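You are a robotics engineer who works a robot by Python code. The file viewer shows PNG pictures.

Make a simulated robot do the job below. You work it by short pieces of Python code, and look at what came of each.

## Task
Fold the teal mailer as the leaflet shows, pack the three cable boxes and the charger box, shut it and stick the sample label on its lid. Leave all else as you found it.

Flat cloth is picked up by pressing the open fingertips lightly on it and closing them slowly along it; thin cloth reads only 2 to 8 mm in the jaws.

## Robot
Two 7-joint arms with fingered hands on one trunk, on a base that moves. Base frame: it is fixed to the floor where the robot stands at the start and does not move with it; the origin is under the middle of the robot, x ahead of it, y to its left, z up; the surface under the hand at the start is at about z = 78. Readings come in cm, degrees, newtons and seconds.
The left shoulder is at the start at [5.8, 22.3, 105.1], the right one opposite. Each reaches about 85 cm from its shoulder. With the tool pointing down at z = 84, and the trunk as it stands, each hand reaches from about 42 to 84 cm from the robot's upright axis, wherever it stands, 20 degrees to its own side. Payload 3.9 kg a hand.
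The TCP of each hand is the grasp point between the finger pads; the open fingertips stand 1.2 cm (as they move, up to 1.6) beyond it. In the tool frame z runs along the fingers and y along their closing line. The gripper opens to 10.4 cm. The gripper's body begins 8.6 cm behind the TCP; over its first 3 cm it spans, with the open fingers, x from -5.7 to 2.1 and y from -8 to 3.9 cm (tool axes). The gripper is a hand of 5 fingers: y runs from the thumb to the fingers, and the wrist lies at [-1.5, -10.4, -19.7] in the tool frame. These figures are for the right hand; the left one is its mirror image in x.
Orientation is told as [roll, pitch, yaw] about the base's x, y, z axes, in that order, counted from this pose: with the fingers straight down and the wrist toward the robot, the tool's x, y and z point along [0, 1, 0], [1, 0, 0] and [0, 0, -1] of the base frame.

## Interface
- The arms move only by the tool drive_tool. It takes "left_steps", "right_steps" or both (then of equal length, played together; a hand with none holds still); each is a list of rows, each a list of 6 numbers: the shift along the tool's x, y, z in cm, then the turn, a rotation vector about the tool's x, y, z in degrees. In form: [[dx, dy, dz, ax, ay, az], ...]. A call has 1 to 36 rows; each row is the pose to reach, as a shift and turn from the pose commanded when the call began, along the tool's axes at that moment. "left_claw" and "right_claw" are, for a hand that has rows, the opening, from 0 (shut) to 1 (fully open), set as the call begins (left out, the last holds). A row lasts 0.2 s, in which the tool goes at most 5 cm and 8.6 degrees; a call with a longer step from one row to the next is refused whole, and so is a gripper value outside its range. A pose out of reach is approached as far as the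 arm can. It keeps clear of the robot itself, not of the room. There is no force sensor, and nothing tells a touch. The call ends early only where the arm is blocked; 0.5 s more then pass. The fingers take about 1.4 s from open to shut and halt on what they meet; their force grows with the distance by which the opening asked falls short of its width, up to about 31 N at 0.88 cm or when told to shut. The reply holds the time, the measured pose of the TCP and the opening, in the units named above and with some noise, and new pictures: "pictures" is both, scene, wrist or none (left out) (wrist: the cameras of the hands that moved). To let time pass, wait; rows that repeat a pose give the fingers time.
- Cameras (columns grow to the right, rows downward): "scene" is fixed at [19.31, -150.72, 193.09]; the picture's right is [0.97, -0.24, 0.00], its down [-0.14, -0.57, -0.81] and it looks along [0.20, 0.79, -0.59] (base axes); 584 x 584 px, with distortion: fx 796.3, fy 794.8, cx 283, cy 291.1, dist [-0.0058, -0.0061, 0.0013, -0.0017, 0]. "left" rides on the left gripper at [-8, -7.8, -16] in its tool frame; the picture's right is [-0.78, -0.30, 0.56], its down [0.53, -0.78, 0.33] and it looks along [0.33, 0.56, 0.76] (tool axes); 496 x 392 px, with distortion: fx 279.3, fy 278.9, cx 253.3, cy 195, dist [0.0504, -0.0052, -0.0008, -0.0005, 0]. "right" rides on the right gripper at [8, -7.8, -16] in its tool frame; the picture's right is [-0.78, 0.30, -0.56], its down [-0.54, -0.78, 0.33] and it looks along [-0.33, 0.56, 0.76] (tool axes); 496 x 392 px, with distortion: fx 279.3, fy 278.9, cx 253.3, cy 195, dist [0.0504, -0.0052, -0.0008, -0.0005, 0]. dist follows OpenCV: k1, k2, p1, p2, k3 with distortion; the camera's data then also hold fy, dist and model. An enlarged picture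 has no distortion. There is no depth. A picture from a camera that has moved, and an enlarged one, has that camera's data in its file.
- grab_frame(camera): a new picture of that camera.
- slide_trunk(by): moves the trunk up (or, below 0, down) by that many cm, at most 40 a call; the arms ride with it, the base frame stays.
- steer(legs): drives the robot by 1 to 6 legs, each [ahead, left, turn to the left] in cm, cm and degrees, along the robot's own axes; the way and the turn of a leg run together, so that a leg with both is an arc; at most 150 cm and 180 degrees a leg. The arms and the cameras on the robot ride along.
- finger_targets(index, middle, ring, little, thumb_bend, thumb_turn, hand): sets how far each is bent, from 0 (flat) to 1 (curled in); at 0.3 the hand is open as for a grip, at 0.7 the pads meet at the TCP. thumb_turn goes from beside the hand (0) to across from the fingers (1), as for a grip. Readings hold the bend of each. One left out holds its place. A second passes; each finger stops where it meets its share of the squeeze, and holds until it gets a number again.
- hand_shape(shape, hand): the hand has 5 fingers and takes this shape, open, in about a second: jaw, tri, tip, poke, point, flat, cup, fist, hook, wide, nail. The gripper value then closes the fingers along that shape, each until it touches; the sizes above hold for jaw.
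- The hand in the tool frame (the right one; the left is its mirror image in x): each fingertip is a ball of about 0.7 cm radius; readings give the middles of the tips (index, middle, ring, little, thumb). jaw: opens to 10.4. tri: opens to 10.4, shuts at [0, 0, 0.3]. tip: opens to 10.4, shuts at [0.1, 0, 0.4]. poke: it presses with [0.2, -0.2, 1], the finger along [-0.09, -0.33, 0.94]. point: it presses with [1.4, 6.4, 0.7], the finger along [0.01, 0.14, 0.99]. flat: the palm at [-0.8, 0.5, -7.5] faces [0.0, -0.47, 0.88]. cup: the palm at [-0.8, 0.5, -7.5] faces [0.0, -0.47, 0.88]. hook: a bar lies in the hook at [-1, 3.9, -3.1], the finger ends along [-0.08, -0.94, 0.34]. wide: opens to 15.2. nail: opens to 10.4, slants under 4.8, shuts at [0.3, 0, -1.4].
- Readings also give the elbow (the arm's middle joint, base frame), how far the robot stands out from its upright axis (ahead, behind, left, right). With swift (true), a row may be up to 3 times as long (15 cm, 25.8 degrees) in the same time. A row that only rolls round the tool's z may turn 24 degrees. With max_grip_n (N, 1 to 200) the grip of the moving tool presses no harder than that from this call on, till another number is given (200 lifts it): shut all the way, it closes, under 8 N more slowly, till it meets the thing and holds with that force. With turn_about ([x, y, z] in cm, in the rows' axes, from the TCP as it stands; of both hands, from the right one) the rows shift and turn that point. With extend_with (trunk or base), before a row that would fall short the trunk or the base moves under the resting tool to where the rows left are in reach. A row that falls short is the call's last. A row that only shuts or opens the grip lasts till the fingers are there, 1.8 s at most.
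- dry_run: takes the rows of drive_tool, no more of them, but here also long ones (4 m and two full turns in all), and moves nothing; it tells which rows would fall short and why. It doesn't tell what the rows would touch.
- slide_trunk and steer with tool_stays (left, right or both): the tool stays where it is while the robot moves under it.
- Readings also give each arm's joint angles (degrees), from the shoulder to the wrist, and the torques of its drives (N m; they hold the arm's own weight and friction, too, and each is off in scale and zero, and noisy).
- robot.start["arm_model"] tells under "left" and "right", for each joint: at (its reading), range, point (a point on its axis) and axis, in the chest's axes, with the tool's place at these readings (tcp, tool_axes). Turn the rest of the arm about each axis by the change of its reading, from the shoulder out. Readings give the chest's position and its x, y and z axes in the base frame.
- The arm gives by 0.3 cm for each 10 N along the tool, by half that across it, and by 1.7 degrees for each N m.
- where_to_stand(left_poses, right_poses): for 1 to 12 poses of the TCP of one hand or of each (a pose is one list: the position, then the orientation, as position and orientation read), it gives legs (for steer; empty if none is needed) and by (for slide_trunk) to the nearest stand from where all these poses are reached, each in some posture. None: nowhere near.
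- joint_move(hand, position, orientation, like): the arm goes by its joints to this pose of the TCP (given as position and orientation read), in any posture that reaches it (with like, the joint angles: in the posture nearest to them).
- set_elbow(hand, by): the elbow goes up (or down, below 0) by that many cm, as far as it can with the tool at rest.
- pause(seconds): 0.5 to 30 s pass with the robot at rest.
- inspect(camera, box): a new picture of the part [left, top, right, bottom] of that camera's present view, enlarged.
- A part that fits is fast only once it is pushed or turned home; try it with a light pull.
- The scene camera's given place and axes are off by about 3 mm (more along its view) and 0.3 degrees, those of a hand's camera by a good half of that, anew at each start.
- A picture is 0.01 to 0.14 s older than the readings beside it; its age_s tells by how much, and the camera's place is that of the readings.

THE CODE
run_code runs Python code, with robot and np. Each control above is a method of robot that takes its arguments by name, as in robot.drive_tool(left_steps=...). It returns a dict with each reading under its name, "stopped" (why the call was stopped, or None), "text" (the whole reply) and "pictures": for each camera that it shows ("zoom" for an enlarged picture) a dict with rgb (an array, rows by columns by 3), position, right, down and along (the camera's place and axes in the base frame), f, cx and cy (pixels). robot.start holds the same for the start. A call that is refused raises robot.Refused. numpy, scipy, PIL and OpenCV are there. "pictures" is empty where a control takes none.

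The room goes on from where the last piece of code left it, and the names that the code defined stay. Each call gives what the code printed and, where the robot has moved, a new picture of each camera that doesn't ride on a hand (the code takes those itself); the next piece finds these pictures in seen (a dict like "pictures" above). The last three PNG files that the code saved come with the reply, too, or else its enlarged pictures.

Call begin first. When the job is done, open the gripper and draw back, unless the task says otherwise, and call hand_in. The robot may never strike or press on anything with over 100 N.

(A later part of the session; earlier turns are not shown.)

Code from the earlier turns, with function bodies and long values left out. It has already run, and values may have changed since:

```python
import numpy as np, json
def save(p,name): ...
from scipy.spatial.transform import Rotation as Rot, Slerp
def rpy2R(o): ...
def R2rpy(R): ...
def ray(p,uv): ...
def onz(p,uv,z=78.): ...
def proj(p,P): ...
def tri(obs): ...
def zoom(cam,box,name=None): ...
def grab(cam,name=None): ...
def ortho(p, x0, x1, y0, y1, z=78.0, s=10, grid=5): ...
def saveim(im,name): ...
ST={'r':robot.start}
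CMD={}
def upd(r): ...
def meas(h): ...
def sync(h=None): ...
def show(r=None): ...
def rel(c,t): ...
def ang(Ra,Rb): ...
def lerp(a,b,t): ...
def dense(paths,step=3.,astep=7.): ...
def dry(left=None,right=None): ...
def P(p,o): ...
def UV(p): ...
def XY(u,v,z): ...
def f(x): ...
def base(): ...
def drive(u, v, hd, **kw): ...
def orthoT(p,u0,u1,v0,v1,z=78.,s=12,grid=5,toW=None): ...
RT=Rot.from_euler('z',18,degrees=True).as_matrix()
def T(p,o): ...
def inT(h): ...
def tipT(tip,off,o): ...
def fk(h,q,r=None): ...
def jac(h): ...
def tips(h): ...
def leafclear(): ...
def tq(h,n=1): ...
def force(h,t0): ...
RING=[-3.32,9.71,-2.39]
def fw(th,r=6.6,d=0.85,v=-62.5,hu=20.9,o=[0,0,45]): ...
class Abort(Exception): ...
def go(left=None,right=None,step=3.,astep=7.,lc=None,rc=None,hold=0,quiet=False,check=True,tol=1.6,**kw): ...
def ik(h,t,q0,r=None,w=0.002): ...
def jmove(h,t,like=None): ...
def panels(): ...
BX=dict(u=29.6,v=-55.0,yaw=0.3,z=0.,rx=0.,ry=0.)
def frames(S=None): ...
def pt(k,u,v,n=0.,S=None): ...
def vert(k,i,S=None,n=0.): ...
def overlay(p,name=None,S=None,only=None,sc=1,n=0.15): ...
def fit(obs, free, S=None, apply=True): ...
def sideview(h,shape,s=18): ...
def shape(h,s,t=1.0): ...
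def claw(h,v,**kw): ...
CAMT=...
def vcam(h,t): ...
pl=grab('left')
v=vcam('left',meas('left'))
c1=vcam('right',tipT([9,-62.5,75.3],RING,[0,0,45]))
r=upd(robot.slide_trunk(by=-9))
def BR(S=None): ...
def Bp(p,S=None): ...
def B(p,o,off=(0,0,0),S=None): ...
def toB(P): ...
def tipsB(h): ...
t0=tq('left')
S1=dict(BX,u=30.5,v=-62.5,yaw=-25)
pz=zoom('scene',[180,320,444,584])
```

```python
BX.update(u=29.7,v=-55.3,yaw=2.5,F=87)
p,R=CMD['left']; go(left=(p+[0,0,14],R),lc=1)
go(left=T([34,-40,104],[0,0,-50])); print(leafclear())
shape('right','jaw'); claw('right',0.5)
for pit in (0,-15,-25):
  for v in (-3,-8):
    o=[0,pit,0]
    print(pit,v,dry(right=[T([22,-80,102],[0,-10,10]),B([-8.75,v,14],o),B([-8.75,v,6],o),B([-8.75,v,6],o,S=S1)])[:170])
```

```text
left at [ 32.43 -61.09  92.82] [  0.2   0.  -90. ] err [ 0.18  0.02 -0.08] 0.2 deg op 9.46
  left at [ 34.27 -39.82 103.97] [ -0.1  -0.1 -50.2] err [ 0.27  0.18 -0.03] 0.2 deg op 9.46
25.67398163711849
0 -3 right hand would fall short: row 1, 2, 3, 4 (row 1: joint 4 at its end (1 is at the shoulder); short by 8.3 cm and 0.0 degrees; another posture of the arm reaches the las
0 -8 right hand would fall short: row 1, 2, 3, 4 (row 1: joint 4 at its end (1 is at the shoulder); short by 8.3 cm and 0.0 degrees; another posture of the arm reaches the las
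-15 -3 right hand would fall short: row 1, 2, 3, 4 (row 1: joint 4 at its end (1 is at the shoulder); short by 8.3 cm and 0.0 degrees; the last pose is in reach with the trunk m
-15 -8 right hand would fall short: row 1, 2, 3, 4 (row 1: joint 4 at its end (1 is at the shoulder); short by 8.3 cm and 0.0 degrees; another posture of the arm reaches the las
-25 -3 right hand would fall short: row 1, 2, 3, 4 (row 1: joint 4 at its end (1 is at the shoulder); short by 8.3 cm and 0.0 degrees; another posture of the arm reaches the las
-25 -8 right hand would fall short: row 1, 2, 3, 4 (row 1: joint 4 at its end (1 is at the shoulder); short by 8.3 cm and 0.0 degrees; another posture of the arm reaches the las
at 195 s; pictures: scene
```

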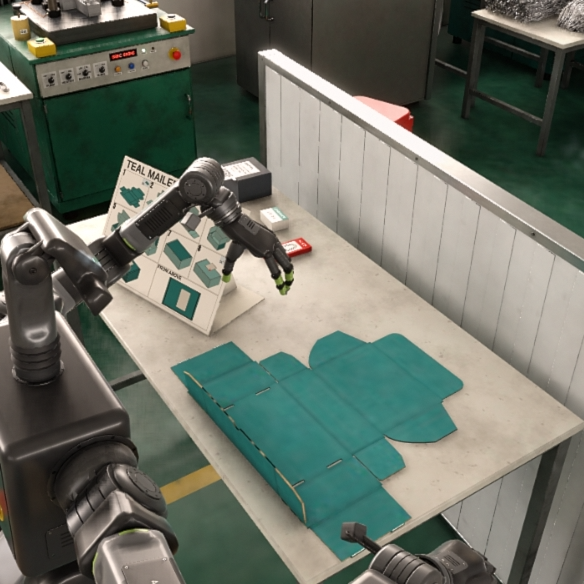

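```python
r=upd(robot.slide_trunk(by=11)); sync(); print(r['stands out'],UV(np.array(r['chest position'])))
drive(-21.5,-58,18.3); show()
for pit in (0,-15):
  for v in (-3,-8):
    o=[0,pit,0]
    print(pit,v,dry(right=[T([24,-80,102],[0,-10,10]),B([-8.75,v,14],o),B([-8.75,v,6],o),B([-8.75,v,6],o,S=S1)])[:170])
```

```text
[57.0, 33.9, 51.0, 61.0] [-17.54 -61.01 122.95]
base UV [-21.84 -58.13] 18.1 None [56.9, 33.9, 51.0, 61.0]
t 200.3 stopped None base [-2.81, -62.03, 18.1] trunk [-34.4, 4.8]
  left [37.31, -26.87, 114.89] [0.0, -0.2, -32.3] op 9.46 jaw elb [7.84, -13.26, 114.45] q [66.8, 41.1, -31.1, 98.0, 79.1, -96.3, -7.1]
  right [50.14, -92.0, 103.99] [-0.1, -9.9, 28.0] op 5.21 jaw elb [13.0, -113.84, 129.09] q [33.7, 103.8, -45.1, 114.4, 88.4, -28.5, 10.1]
0 -3 every row is in reach
right fingertips at the last pose, as now bent (base frame): [[42.8, -51.7, 83.6], [42.6, -53.4, 83.6], [42.5, -55.0, 84.0], [42.5, -56.6, 85.2], [3
0 -8 every row is in reach
right fingertips at the last pose, as now bent (base frame): [[42.2, -56.7, 83.6], [42.0, -58.4, 83.6], [41.9, -60.0, 84.0], [41.9, -61.6, 85.2], [3
-15 -3 every row is in reach
right fingertips at the last pose, as now bent (base frame): [[42.8, -51.7, 84.4], [42.6, -53.4, 84.4], [42.4, -55.0, 84.8], [42.1, -56.6, 86.1], [3
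-15 -8 every row is in reach
right fingertips at the last pose, as now bent (base frame): [[42.2, -56.7, 84.4], [42.0, -58.4, 84.4], [41.8, -59.9, 84.8], [41.5, -61.5, 86.1], [3
at 200 s; pictures: scene
```

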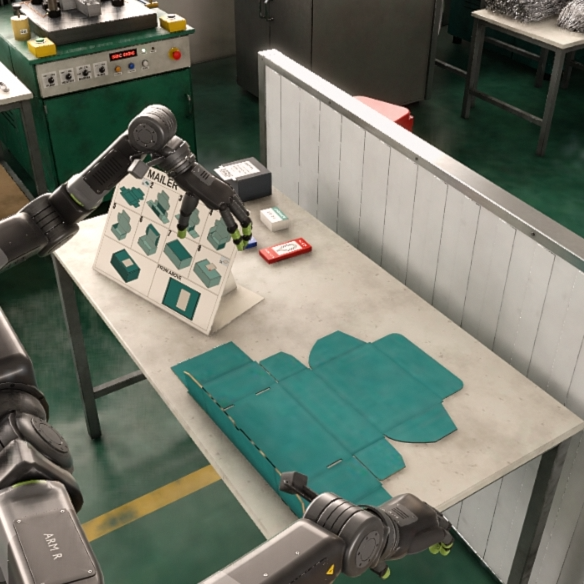

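```python
go(right=[T([24,-80,102],[0,-10,10]),B([-8.75,-5,14],[0,0,0])],step=4)
def orthoB(p,u0,u1,v0,v1,z=0.3,s=12,grid=5):
    return orthoT(p,u0,u1,v0,v1,z,s,grid,toW=lambda u,v,z: Bp([0,0,0])+np.stack([u,v,z],1)@BR().T)
pr=grab('right'); overlay(pr,'a.png',sc=1.5)
pz=zoom('right',[0,20,320,392]); saveim(orthoB(pz,-12,20,-8,32,0.3,22,2),'b.png')
```

```text
right at [ 21.37 -60.6   92.06] [ 0.  -0.1  2.7] err [0.19 0.08 0.01] 0.2 deg op 5.21
at 207 s; pictures: scene, a.png, b.png
```

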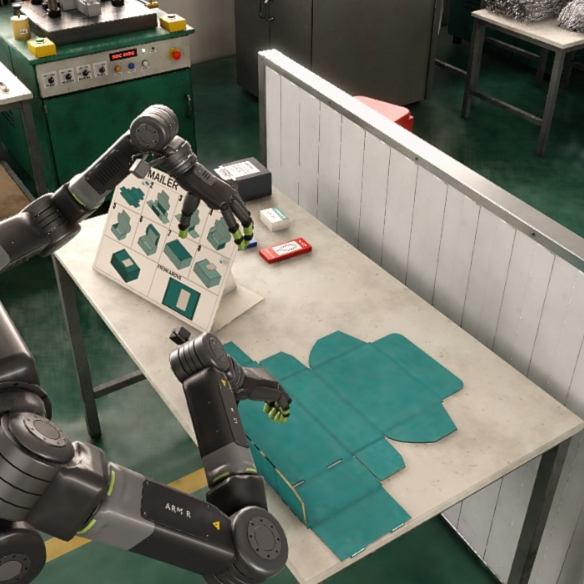

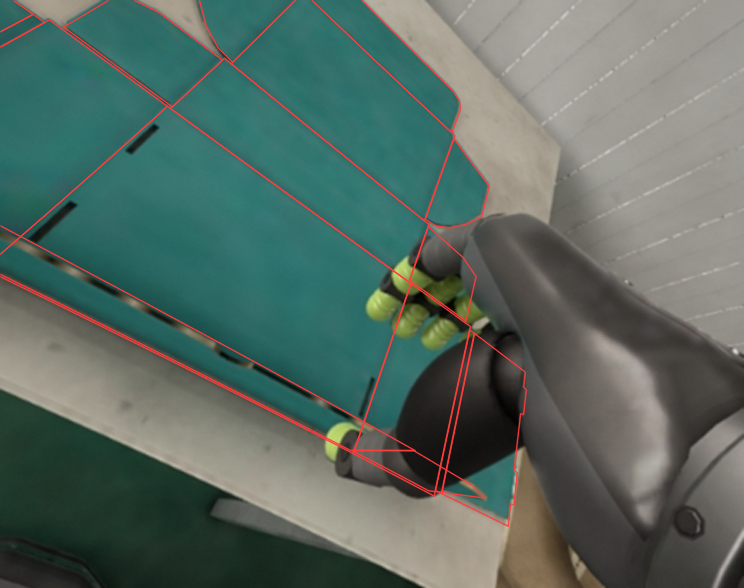

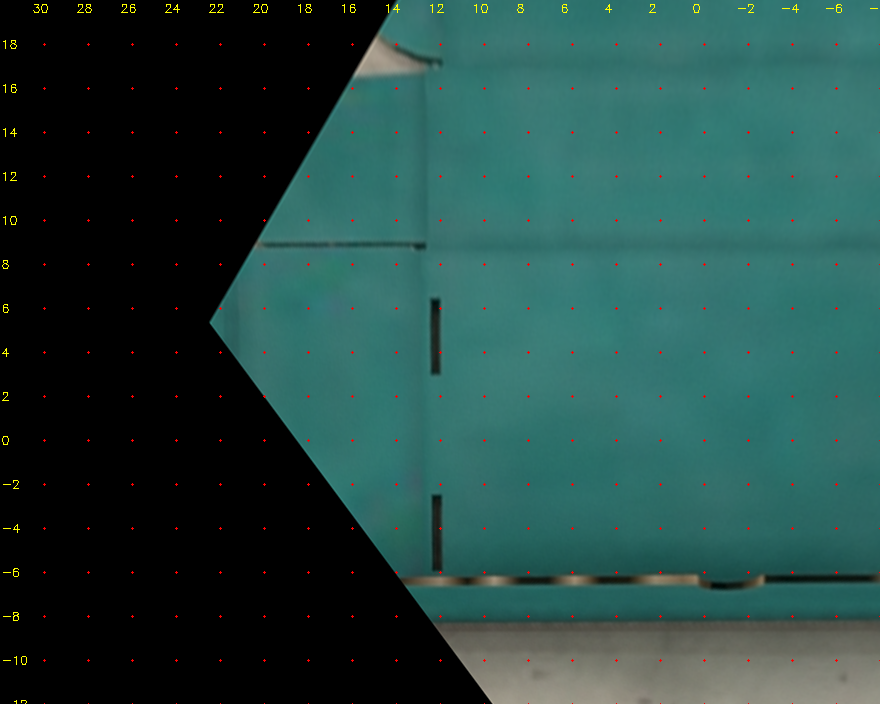

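```python
BX['u']+=0.2
go(right=B([-8.85,-5,4.5],[0,0,0]),step=2)
claw('right',0,max_grip_n=25); print(ST['r']['right_opening'],ST['r']['right_fingertips']); tr0=tq('right')
S1=dict(BX,u=30.5,v=-62.5,yaw=-25)
Sm=dict(BX,u=30.3,v=-59,yaw=-11)
go(right=[B([-8.85,-5,4.6],[0,0,0],S=Sm),B([-8.85,-5,4.6],[0,0,0],S=S1)],step=0.7,astep=2); print(force('right',tr0))
BX.update(S1)
pz=zoom('scene',[180,320,444,584]); overlay(pz,'a.png',sc=1.6)
overlay(grab('left'),'b.png',sc=1.5); overlay(grab('right'),'c.png',sc=1.5);
```

```text
right at [ 21.45 -60.66  82.52] [-0.2  0.   2.8] err [ 0.17  0.03 -0.03] 0.4 deg op 5.21
0.03 [[0.66, 0.43, 0.31], [-0.99, 0.55, 0.35], [-2.74, 0.38, 0.09], [-4.28, 0.35, -1.2], [-0.01, -0.84, 0.23]]
  right at [ 20.63 -63.38  82.59] [ -0.1  -0.1 -24.8] err [ 0.26 -0.08 -0.06] 0.2 deg op 0.03
[ 2.81 -0.2  -0.56]
at 217 s; pictures: scene, a.png, b.png, c.png
```

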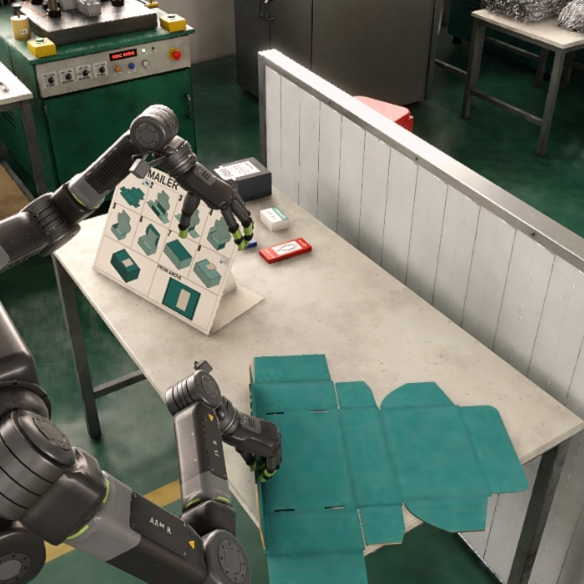

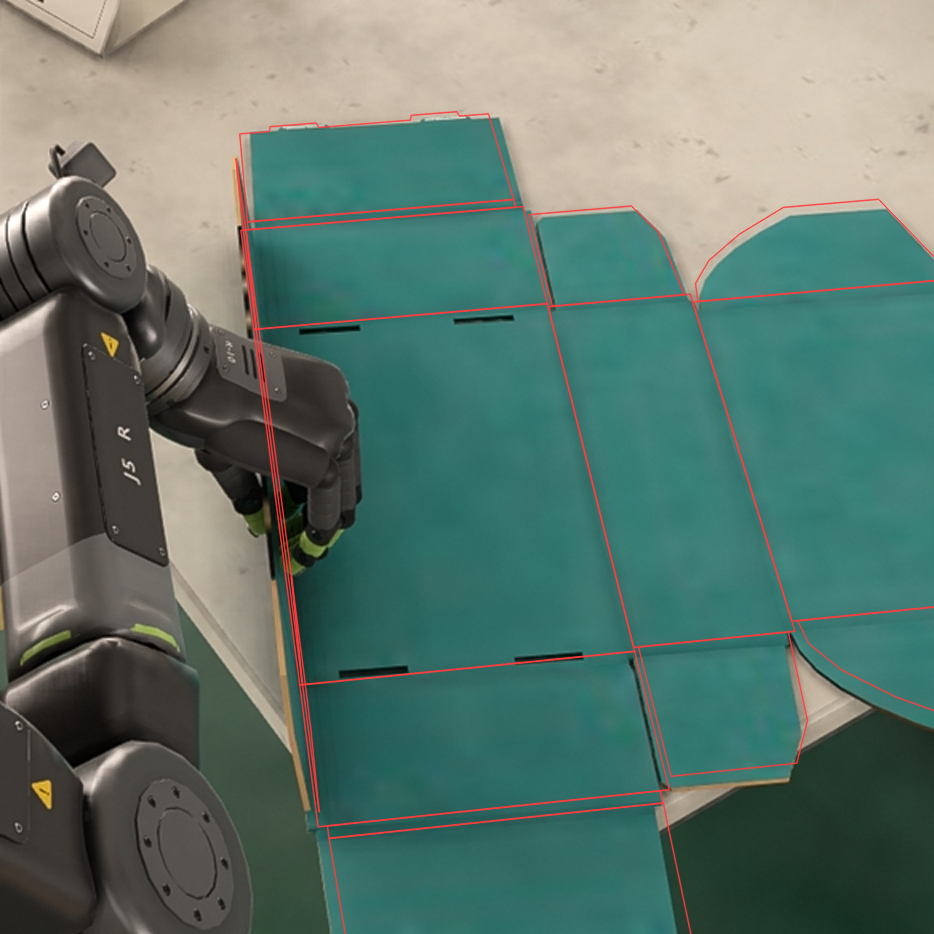

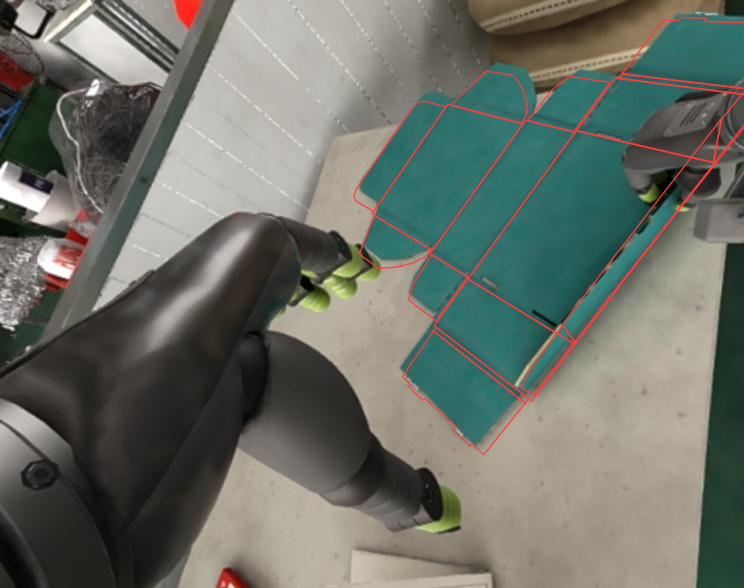

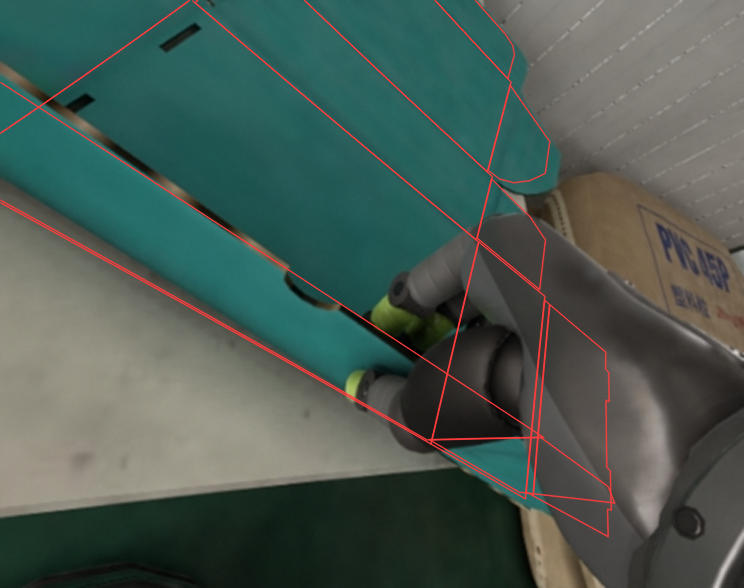

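```python
claw('right',0.5)
go(right=B([-8.85,-5,14],[0,0,0]))
go(right=T([28,-80,100],[0,0,20]))
pr=grab('right'); saveim(orthoB(pr,-14,46,-34,26,0.3,14,5),'a.png')
pz=zoom('scene',[240,290,534,584]); saveim(orthoB(pz,-14,46,-34,26,0.3,14,5),'b.png')
```

```text
right at [ 20.6  -63.45  91.93] [ -0.1   0.  -25. ] err [ 0.23 -0.16 -0.12] 0.1 deg op 5.19
  right at [ 28.01 -80.16  99.88] [ 0.2 -0.2 19.9] err [ 0.01 -0.16 -0.12] 0.3 deg op 5.2
at 226 s; pictures: scene, a.png, b.png
```

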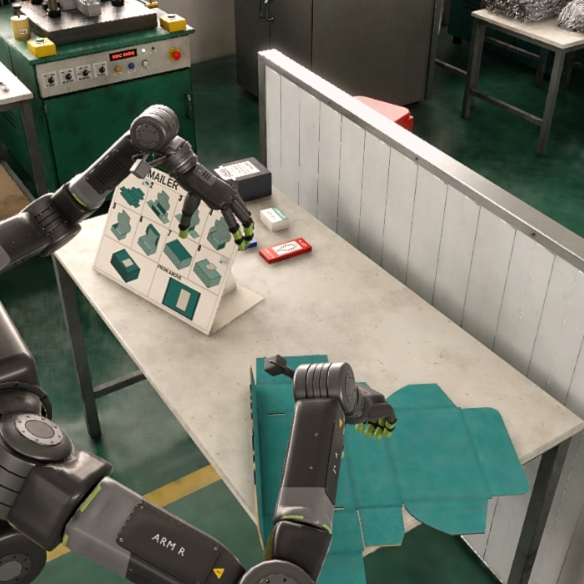

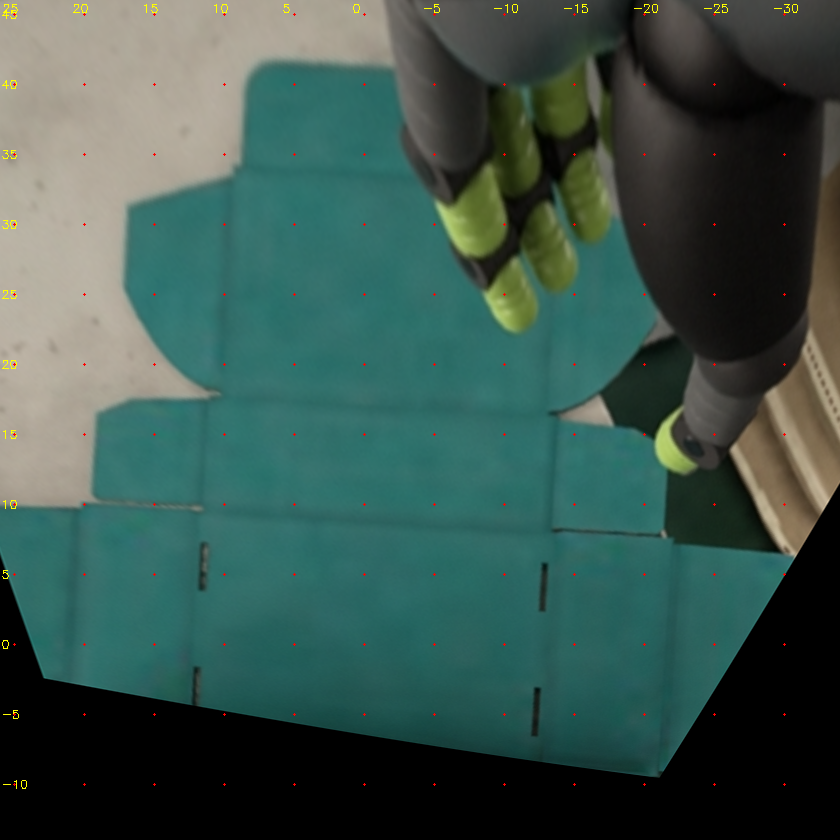

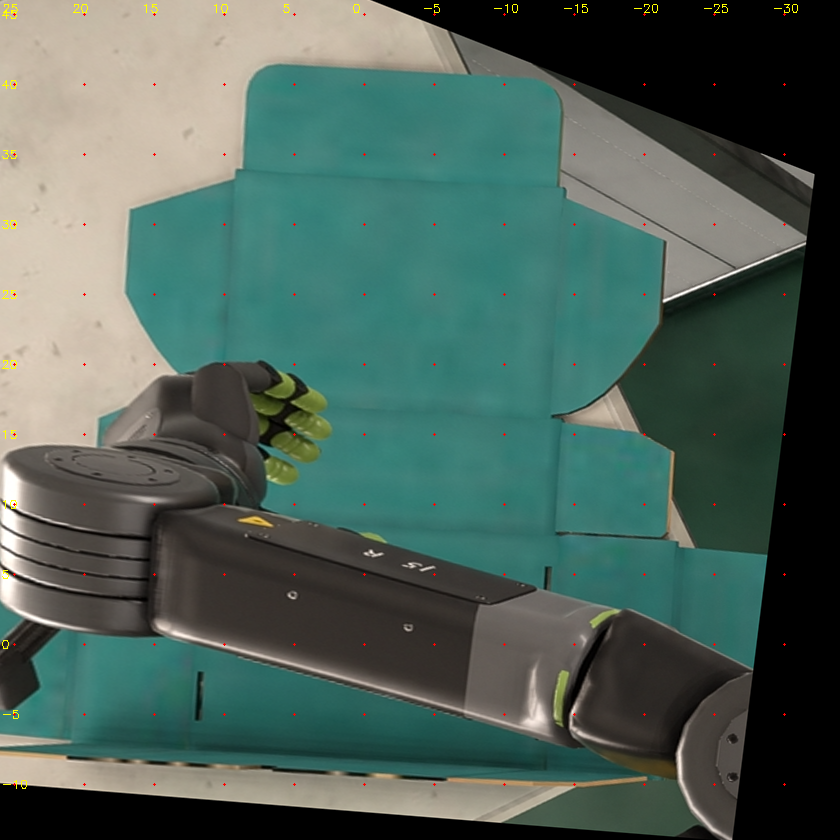

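```python
def refit(pairs):
    A=np.array([p[0] for p in pairs],float);O=np.array([p[1] for p in pairs],float)
    a=A-A.mean(0);o=O-O.mean(0); th=np.arctan2((a[:,0]*o[:,1]-a[:,1]*o[:,0]).sum(),(a*o).sum())
    R=np.array([[np.cos(th),-np.sin(th)],[np.sin(th),np.cos(th)]]); t=O.mean(0)-R@A.mean(0)
    c=UV(Bp([t[0],t[1],0])); BX.update(u=float(c[0]),v=float(c[1]),yaw=float(BX['yaw']+np.degrees(th)))
    print('box',BX['u'],BX['v'],BX['yaw'],'res',(A@R.T+t-O).ravel())
refit([((4.48,12.15),(5.57,11.43)),((4.48,-12.15),(4.07,-12.79)),((-4.48,-12.15),(-4.79,-12.29))])
go(left=T([30,-44,112],[0,0,-60]),right=T([28,-98,104],[0,-10,35]),step=4)
drive(-14.5,-62,18.1)
r=upd(robot.slide_trunk(by=-14)); sync(); print(r['stands out'],UV(np.array(r['chest position']))); show(); print(leafclear())
upd(robot.finger_targets(index=0,middle=0,ring=0,little=0,thumb_bend=0.3,thumb_turn=1,hand='right')); r=upd(robot.pause(seconds=1.5)); print(r['right_fingertips'])
IDX=r['right_fingertips'][0]
def bw(psi,s=17,v=-14.5,yaw=85,pit=-15,d=1.0):
    a=np.radians(psi)
    return B([8.55+s*np.cos(a)+d*np.sin(a),v,0.15+s*np.sin(a)-d*np.cos(a)],[0,pit,yaw],IDX)
print(UV(Bp([25.5,-14.5,0])))
print(dry(right=[B([25.5,-24,8],[0,-15,80],IDX),B([25.5,-24,-3],[0,-15,80],IDX),bw(-5,yaw=80),bw(30),bw(60),bw(90),bw(120),bw(140)])[:400])
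```

```text
box 30.657199576196334 -63.034413668911604 -28.430112592326207 res [-0.    0.01  0.04 -0.02 -0.04  0.01]
  left at [ 30.05 -43.99 112.01] [ -0.2   0.1 -59.9] err [0.05 0.01 0.01] 0.2 deg op 9.46
  right at [ 28.15 -98.07 103.85] [  0.  -10.1  34.7] err [ 0.15 -0.07 -0.15] 0.3 deg op 5.2
base UV [-14.53 -61.99] 18.3 None [59.3, 33.8, 46.0, 60.2]
[59.2, 41.3, 46.4, 60.7] [-13.81 -61.92 108.87]
t 234.5 stopped None base [5.31, -63.43, 18.3] trunk [-20.5, 18.7]
  left [50.28, -34.08, 98.13] [-0.2, 0.2, -41.8] op 9.46 jaw elb [22.9, -17.1, 97.72] q [71.7, 31.8, -32.2, 98.3, 76.5, -97.4, -9.7]
  right [65.02, -86.07, 89.89] [0.2, -10.0, 53.0] op 5.2 jaw elb [31.27, -111.32, 101.32] q [32.1, 75.8, -14.7, 99.4, 97.4, -59.0, -25.2]
24.0382137424889
[[1.1, 9.59, -2.51], [-1.07, 10.76, -1.98], [-3.28, 9.73, -2.49], [-5.32, 7.65, -3.47], [-0.03, -5.96, 0.17]]
[ 46.18 -87.93  78.05]
every row is in reach
right fingertips at the last pose, as now bent (base frame): [[42.4, -63.9, 89.8], [44.8, -63.4, 89.6], [46.7, -65.0, 89.8], [48.0, -67.7, 90.3], [39.7, -78.1, 83.1]]
at 238 s; pictures: scene
```

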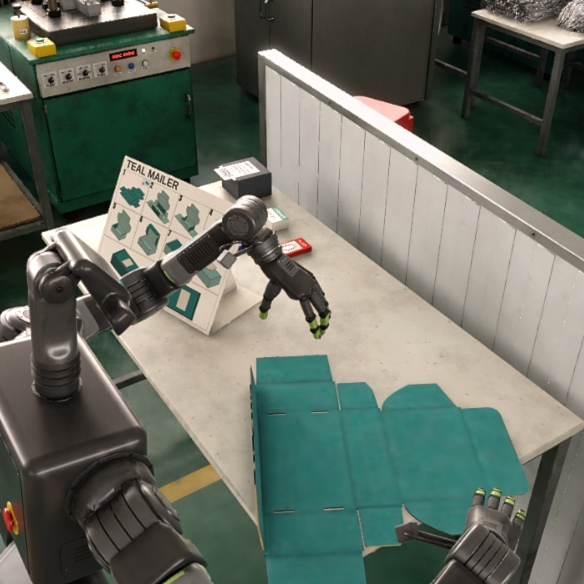

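```python
def press(h,p,o,depth=0.65,z0=1.45,hover=12):
    go(**{h:B([p[0],p[1],hover],o)},quiet=True)
    go(**{h:B([p[0],p[1],z0+1.0],o)},quiet=True); t=tq(h)
    go(**{h:B([p[0],p[1],z0-depth],o)},step=0.5,quiet=True); print(h,'press',force(h,t),'\n',tipsB(h)); return t
t0=press('left',[-1,2],[0,0,-65],depth=0.75); print(leafclear())
go(right=[B([25.5,-25,8],[0,-15,80],IDX),B([25.5,-25,-4],[0,-15,80],IDX)])
go(right=B([25.5,-15,-4],[0,-15,80],IDX),step=1.5); tr0=tq('right'); print(tips('right'))
zoom('scene',[340,380,544,584],'a.png'); grab('right','b.png');
```

```text
left press [ 0.54 -1.68  8.64] 
 [[ 1.11 -3.57  0.99]
 [ 2.63 -2.8   1.06]
 [ 4.21 -2.18  1.23]
 [ 5.51 -1.26  3.19]
 [-3.45  7.38  0.99]]
23.323895312203465
  right at [  36.96 -104.54   69.06] [ -0.2 -14.9  51.6] err [ 0.28  0.05 -0.08] 0.2 deg op 14.3
  right at [ 41.82 -95.71  69.26] [ -0.2 -14.9  51.6] err [0.37 0.09 0.12] 0.2 deg op 14.3
[[  46.31  -88.26   74.15]
 [  48.72  -88.81   73.92]
 [  49.83  -90.87   74.18]
 [  49.94  -93.95   74.82]
 [  38.3  -100.21   67.56]]
at 250 s; pictures: scene, a.png, b.png
```

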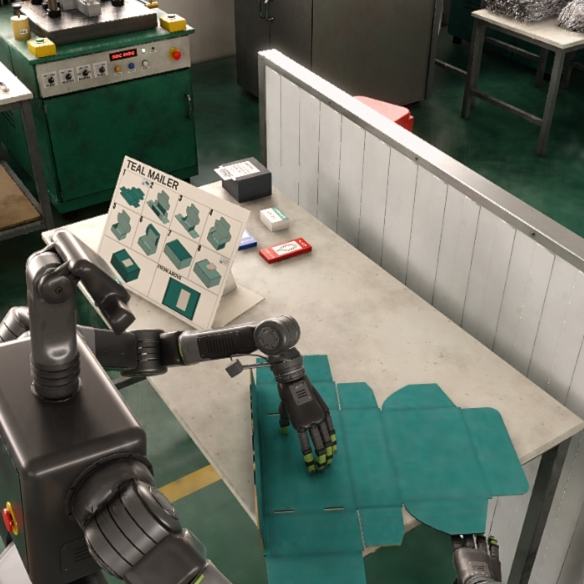

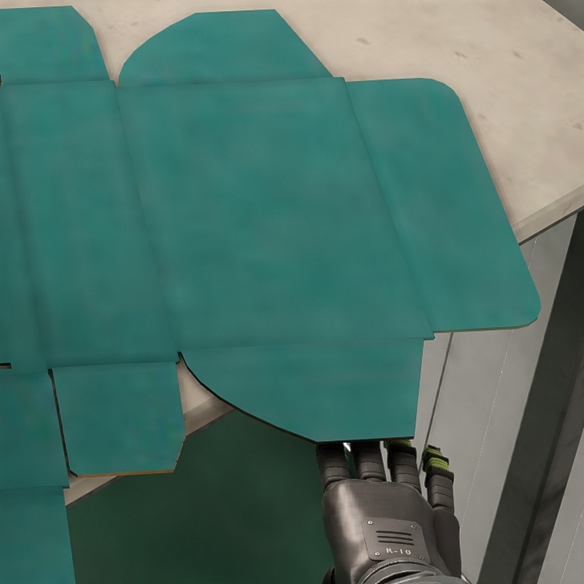

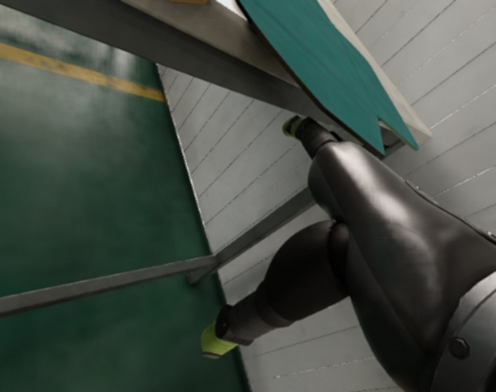

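```python
go(right=[bw(0,v=-14.5,yaw=80),bw(15,yaw=80),bw(30,v=-13.5,yaw=83)],step=1.2); print(force('right',tr0),force('left',t0))
zoom('scene',[240,290,534,584],'a.png')
go(right=[bw(45,16.5,v=-13),bw(60,16,v=-13)],step=1.2); print(force('right',tr0),force('left',t0))
BX.update(B=50,lid=15,WR=10)
overlay(zoom('scene',[220,270,534,584]),'b.png',sc=1.5); overlay(grab('right'),'c.png',sc=1.5);
```

```text
right at [ 41.36 -93.9   80.85] [ -0.3 -15.   54.6] err [ 0.32 -0.02 -0.08] 0.3 deg op 14.88
[-3.28 -2.85 -1.39] [-0.1  -0.89  9.24]
  right at [ 36.12 -90.53  86.62] [ -0.1 -14.9  56.4] err [ 0.17  0.02 -0.03] 0.2 deg op 13.95
[-3.23 -1.31  1.82] [ 0.52 -1.32  9.58]
at 258 s; pictures: scene, a.png, b.png, c.png
```

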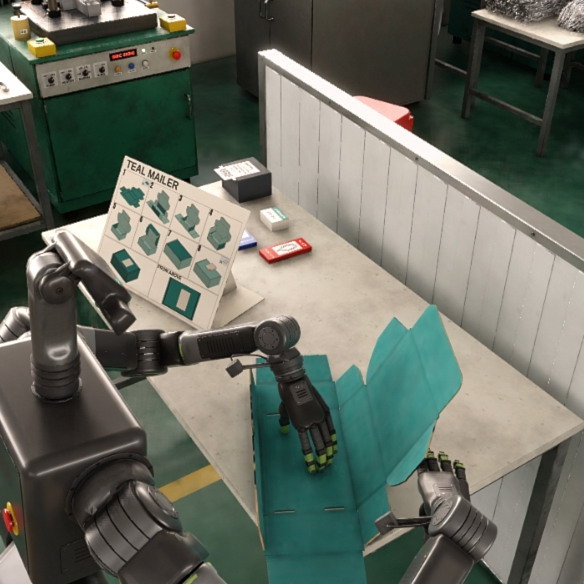

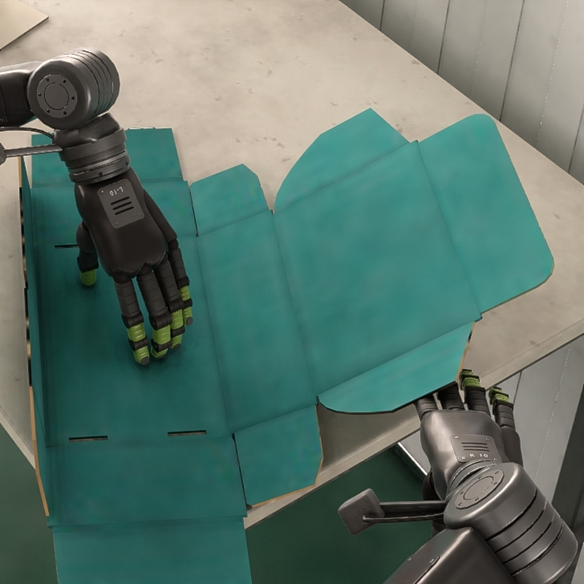

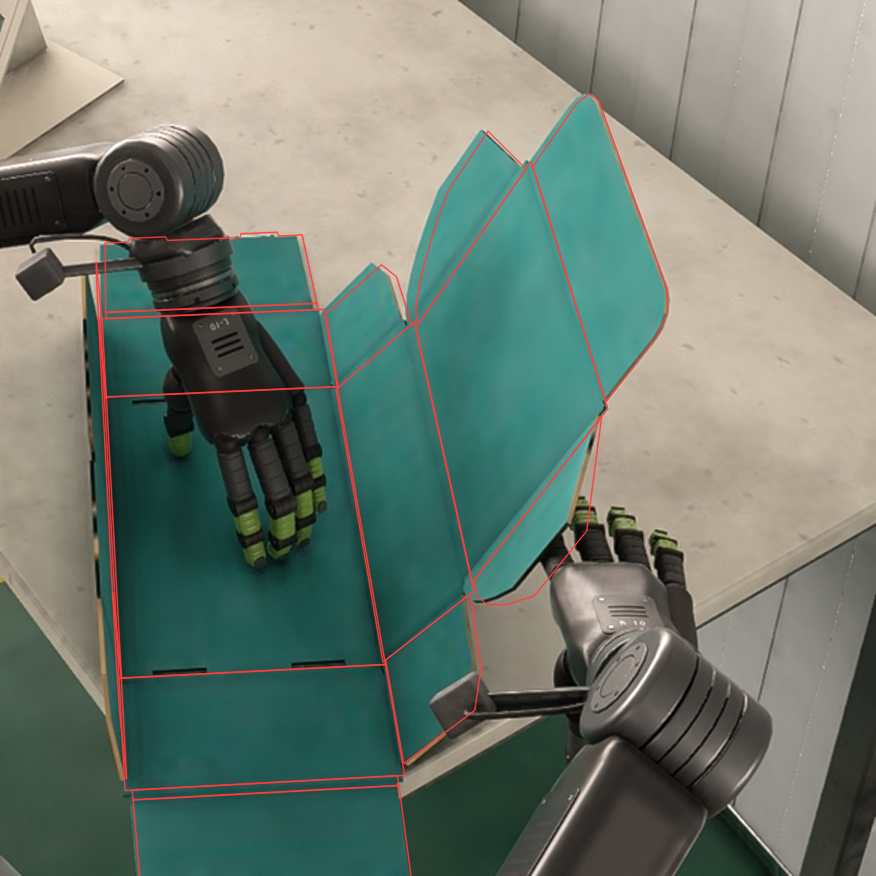

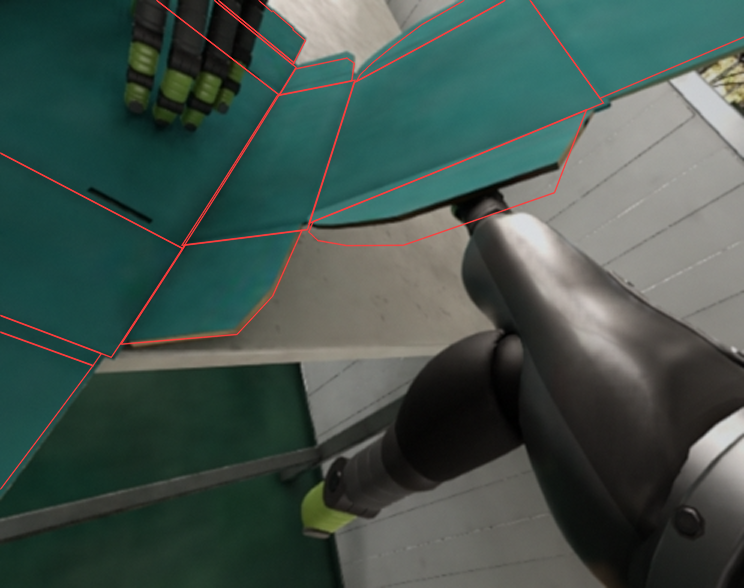

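```python
go(right=[bw(72,15,v=-12,yaw=90),bw(85,14,v=-11,yaw=92)],step=1.2); print(force('right',tr0),force('left',t0)); print(ST['r']['right_fingertips'][0])
BX.update(B=78,lid=15,WR=12)
overlay(zoom('scene',[220,270,534,584]),'a.png',sc=1.5)
o=[0,0,-65]
go(left=[B([-1.5,3,3],o),B([-1.5,12,3.5],o)])
t0=press('left',[-1.5,23.5],[0,0,-55],depth=0.9,hover=3.5); print(leafclear()); show()
overlay(zoom('scene',[220,270,534,584]),'b.png',sc=1.5);
```

```text
right at [ 32.27 -86.02  87.09] [  0.1 -15.4  63.6] err [ 0.23  0.02 -0.06] 0.4 deg op 14.71
[-4.8  -1.21  4.66] [ 0.49 -1.23  9.87]
[1.19, 9.93, -2.75]
  left at [ 35.11 -51.71  81.52] [  0.   -0.1 -93.4] err [ 0.06  0.06 -0.03] 0.1 deg op 9.69
left press [ 0.81  0.53 11.57] 
 [[ 1.58 18.31  0.97]
 [ 3.06 19.24  0.99]
 [ 4.4  20.2   1.21]
 [ 5.53 21.34  3.17]
 [-4.65 28.55  1.01]]
13.54339889534521
t 267.1 stopped None base [5.3, -63.43, 18.3] trunk [-20.5, 18.7]
  left [51.65, -27.12, 79.21] [0.5, -1.3, -65.7] op 9.6 jaw elb [19.09, -17.37, 91.7] q [57.2, 33.5, -35.1, 75.1, 83.3, -86.9, -60.5]
  right [57.15, -71.77, 87.25] [-0.1, -15.2, 81.8] op 14.61 fingers elb [35.06, -106.51, 94.77] q [37.7, 60.3, -22.1, 107.9, 99.0, -65.3, -37.7]
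at 267 s; pictures: scene, a.png, b.png
```

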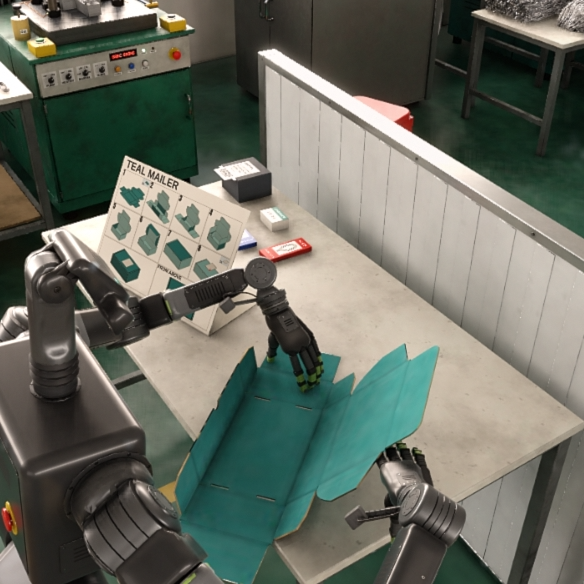

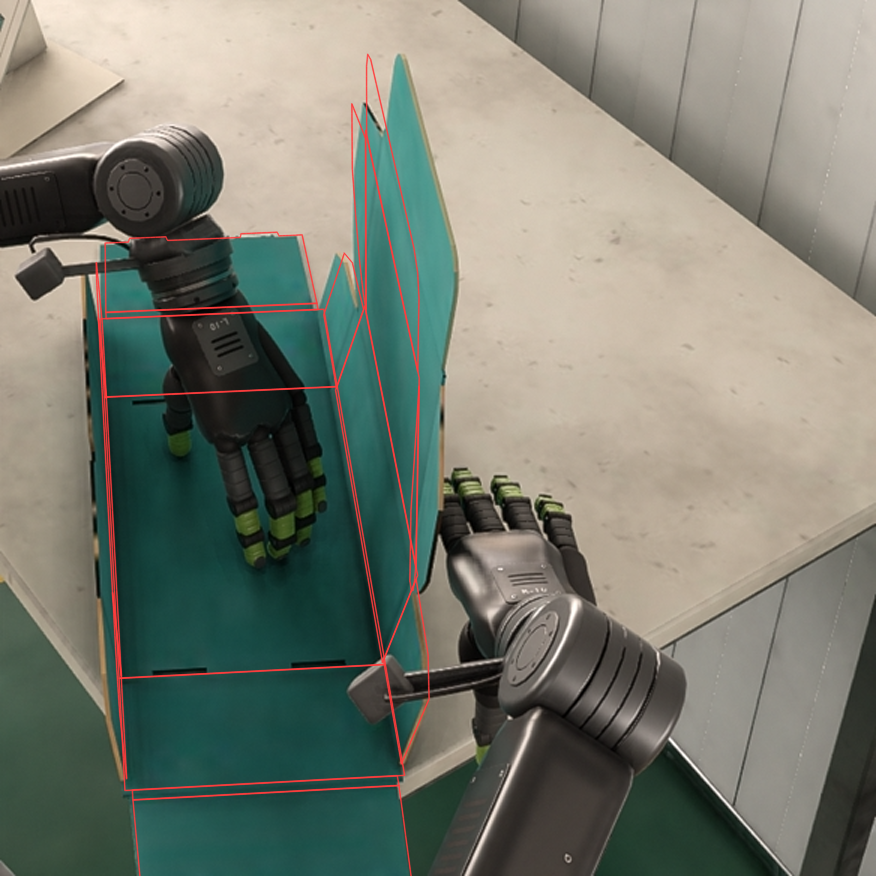

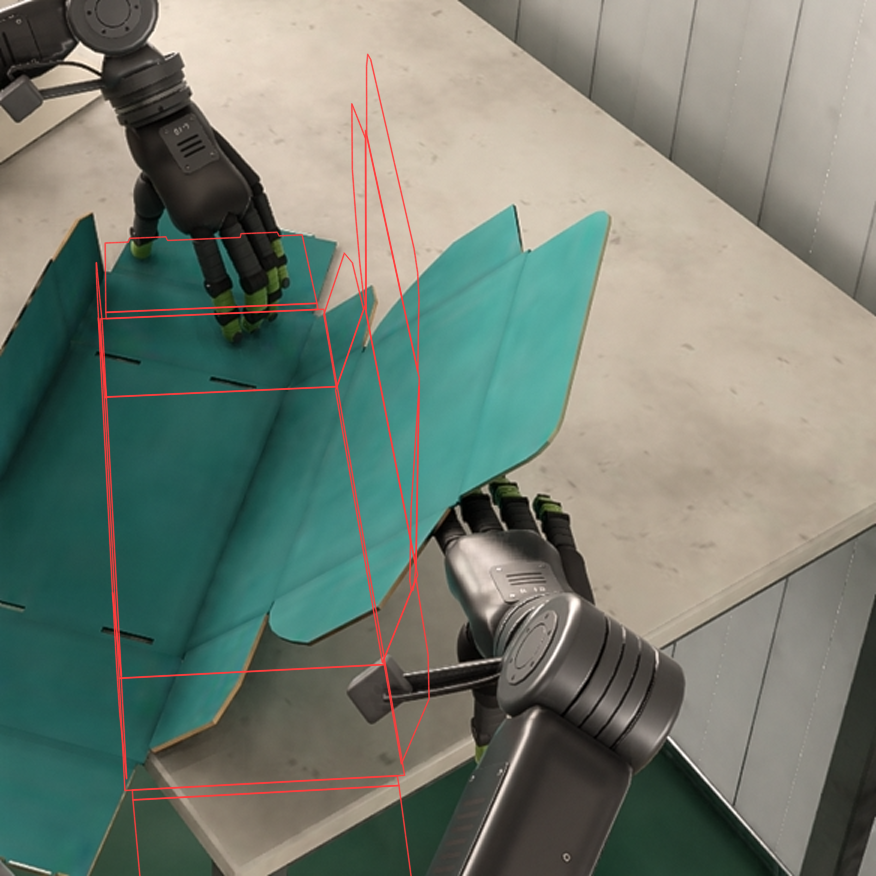

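```python
pz=zoom('scene',[150,320,414,584]); saveim(orthoB(pz,-32,22,-34,34,0.3,13,5),'a.png')
pr=grab('right','b.png'); pl=grab('left','c.png')
```

```text
at 271 s; pictures: a.png, b.png, c.png
```

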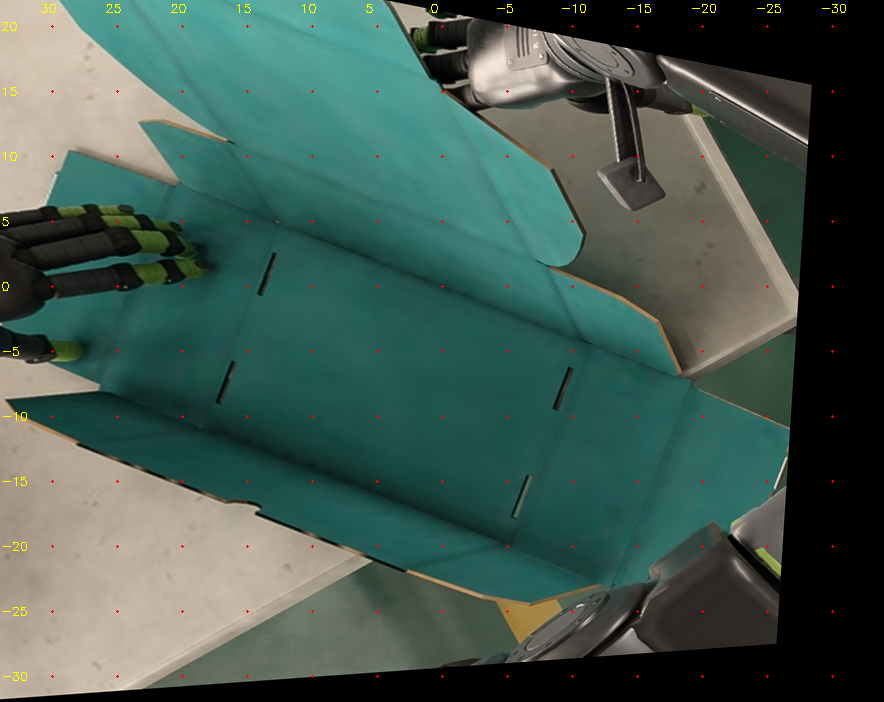

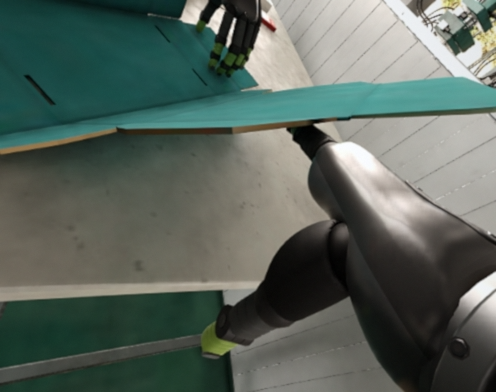

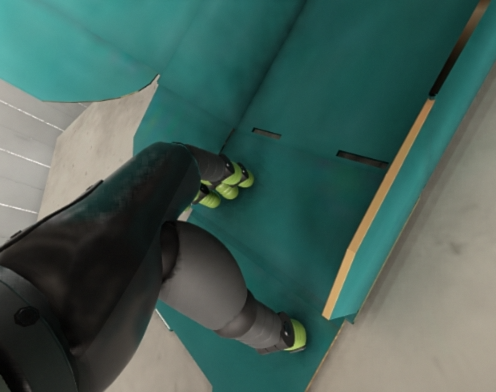

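```python
refit([((4.48,12.15),(0.92,13.46)),((-4.48,12.15),(-7.38,16.62)),((4.48,-12.15),(-7.85,-9.31)),((-4.48,-12.15),(-16.23,-6.08))])
BX.update(B=42,lid=5,WR=5)
print(tipsB('right'),tipsB('left'))
p,R=CMD['right']; go(right=(p+BR()@np.array([1.5,0,-1.5]),R),step=1)
overlay(zoom('scene',[150,260,474,584]),'a.png',sc=1.5)
print(R2rpy(BR().T@CMD['left'][1]),R2rpy(BR().T@CMD['right'][1]), toB(CMD['left'][0]))
print(dry(left=B([-1.5,25,1],[0,0,-35]))[:100])
```

```text
box 25.69141968324016 -56.169902666319196 -49.58566572263169 res [ 0.01 -0.07 -0.05  0.    0.01  0.03  0.03  0.04]
[[ 22.17  -6.86  14.28]
 [ 24.01  -4.94  13.95]
 [ 26.39  -5.03  14.16]
 [ 29.16  -6.39  14.78]
 [ 29.11 -19.63   7.54]] [[ 3.31 16.98  0.97]
 [ 4.36 18.38  0.99]
 [ 5.26 19.76  1.21]
 [ 5.9  21.23  3.17]
 [-6.2  24.27  1.01]]
  right at [ 33.14 -87.09  85.86] [ -0.1 -15.3  63.8] err [0.13 0.09 0.21] 0.4 deg op 14.34
[  0.     0.   -33.84] [  0.   -15.   113.16] [-1.43 20.71  0.55]
every row is in reach
left fingertips at the last pose, as now bent (base frame): [[55.4, -29.1, 78.
at 274 s; pictures: scene, a.png
```

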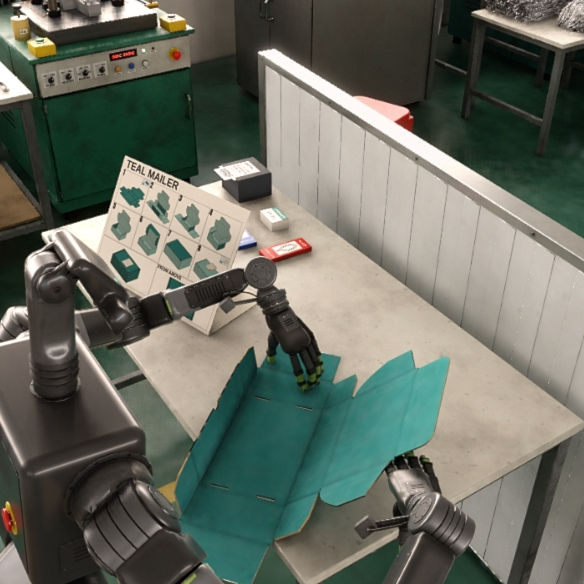

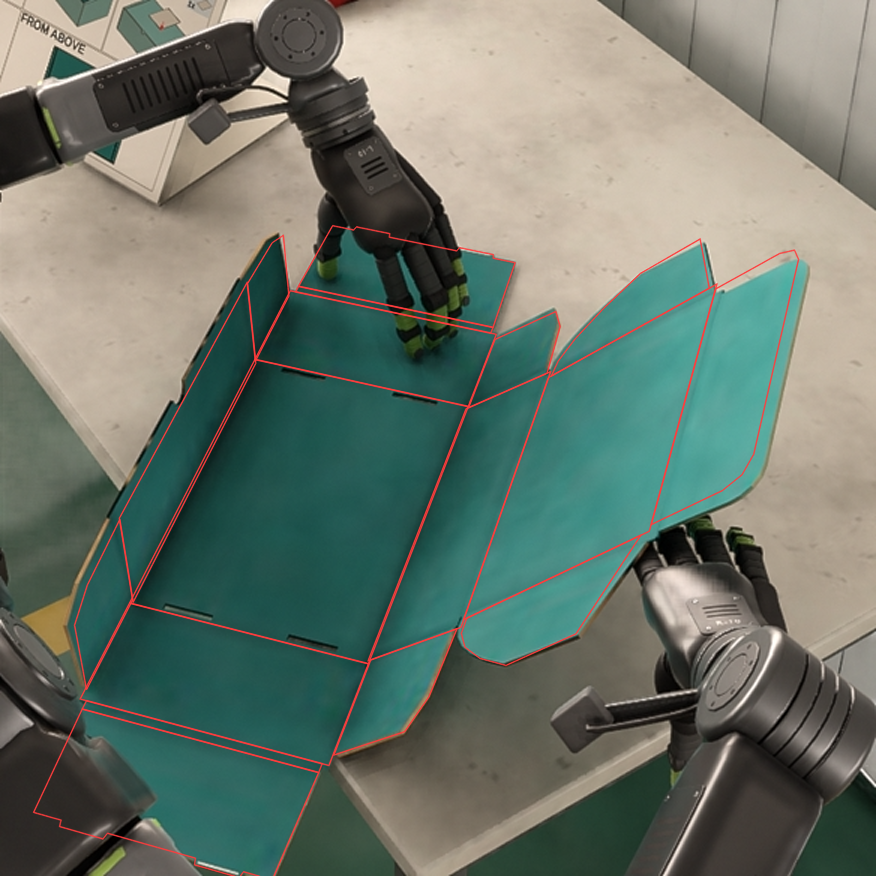

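```python
go(left=B([-1.43,20.7,2.6],[0,0,-34]),step=1)
t0=press('left',[-1.8,24.6],[0,0,-34],depth=1.0,hover=2.6); print(leafclear())
overlay(zoom('scene',[150,260,474,584]),'a.png',sc=1.5)
path=[bw(45,16.5,v=-7,yaw=113,d=1.3),bw(60,14.5,v=-7,yaw=113),bw(75,13,v=-7,yaw=113),bw(90,12,v=-7,yaw=113),bw(100,12,v=-7,yaw=113)]
print(dry(right=path+[bw(120,12,v=-7,yaw=113),bw(135,12,v=-7,yaw=113)])[:300])
```

```text
left at [ 40.66 -41.74  80.47] [ -0.1  -0.2 -83.7] err [ 0.14 -0.08 -0.18] 0.3 deg op 9.57
left press [-0.48  0.31 12.05] 
 [[ 2.86 20.9   1.01]
 [ 3.78 22.26  1.03]
 [ 4.81 23.69  1.24]
 [ 5.45 25.16  3.2 ]
 [-6.69 28.01  0.95]]
10.869500891847913
every row is in reach
right fingertips at the last pose, as now bent (base frame): [[38.8, -51.7, 87.3], [41.3, -50.9, 87.0], [43.3, -52.3, 87.2], [44.9, -54.9, 88.0], [37.9, -66.2, 80.7]]
at 281 s; pictures: scene, a.png
```

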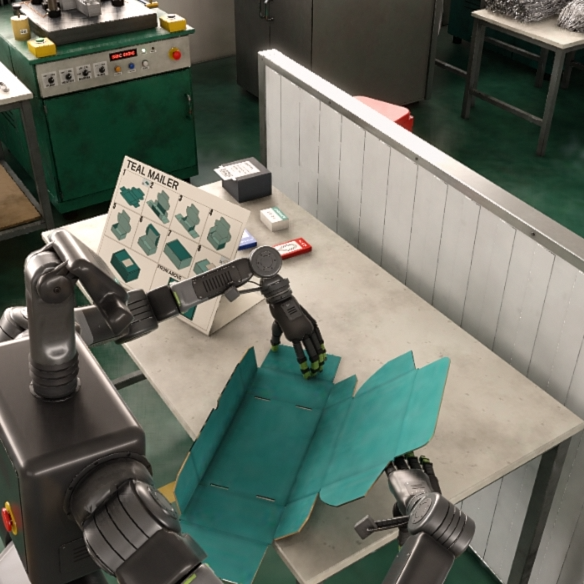

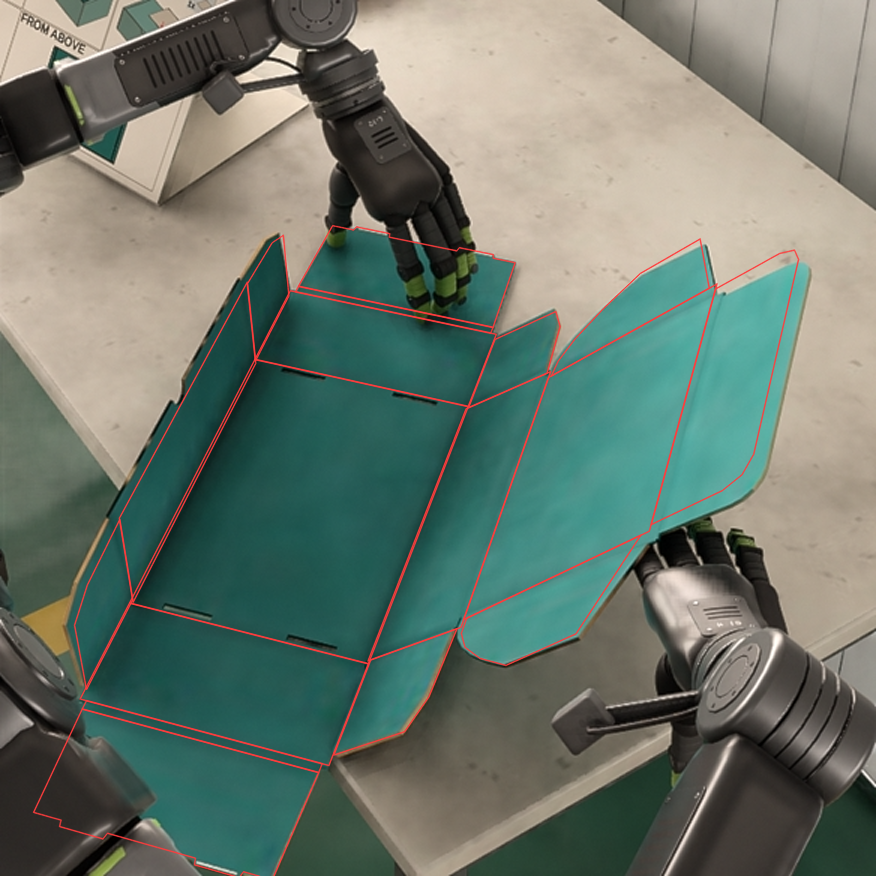

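```python
go(right=path,step=1.0); print(force('right',tr0),force('left',t0),tipsB('right')[:2])
BX.update(B=96,lid=12,WR=0)
overlay(zoom('scene',[120,240,464,584]),'a.png',sc=1.5); overlay(grab('left'),'b.png',sc=1.5);
```

```text
right at [ 22.43 -74.5   85.37] [ -0.1 -15.4  63.5] err [0.11 0.08 0.09] 0.4 deg op 13.67
[ -5.46 -10.     9.51] [-1.54 -0.27 12.17] [[ 8.38 -6.94 11.57]
 [ 9.05 -4.96 12.1 ]]
at 288 s; pictures: scene, a.png, b.png
```

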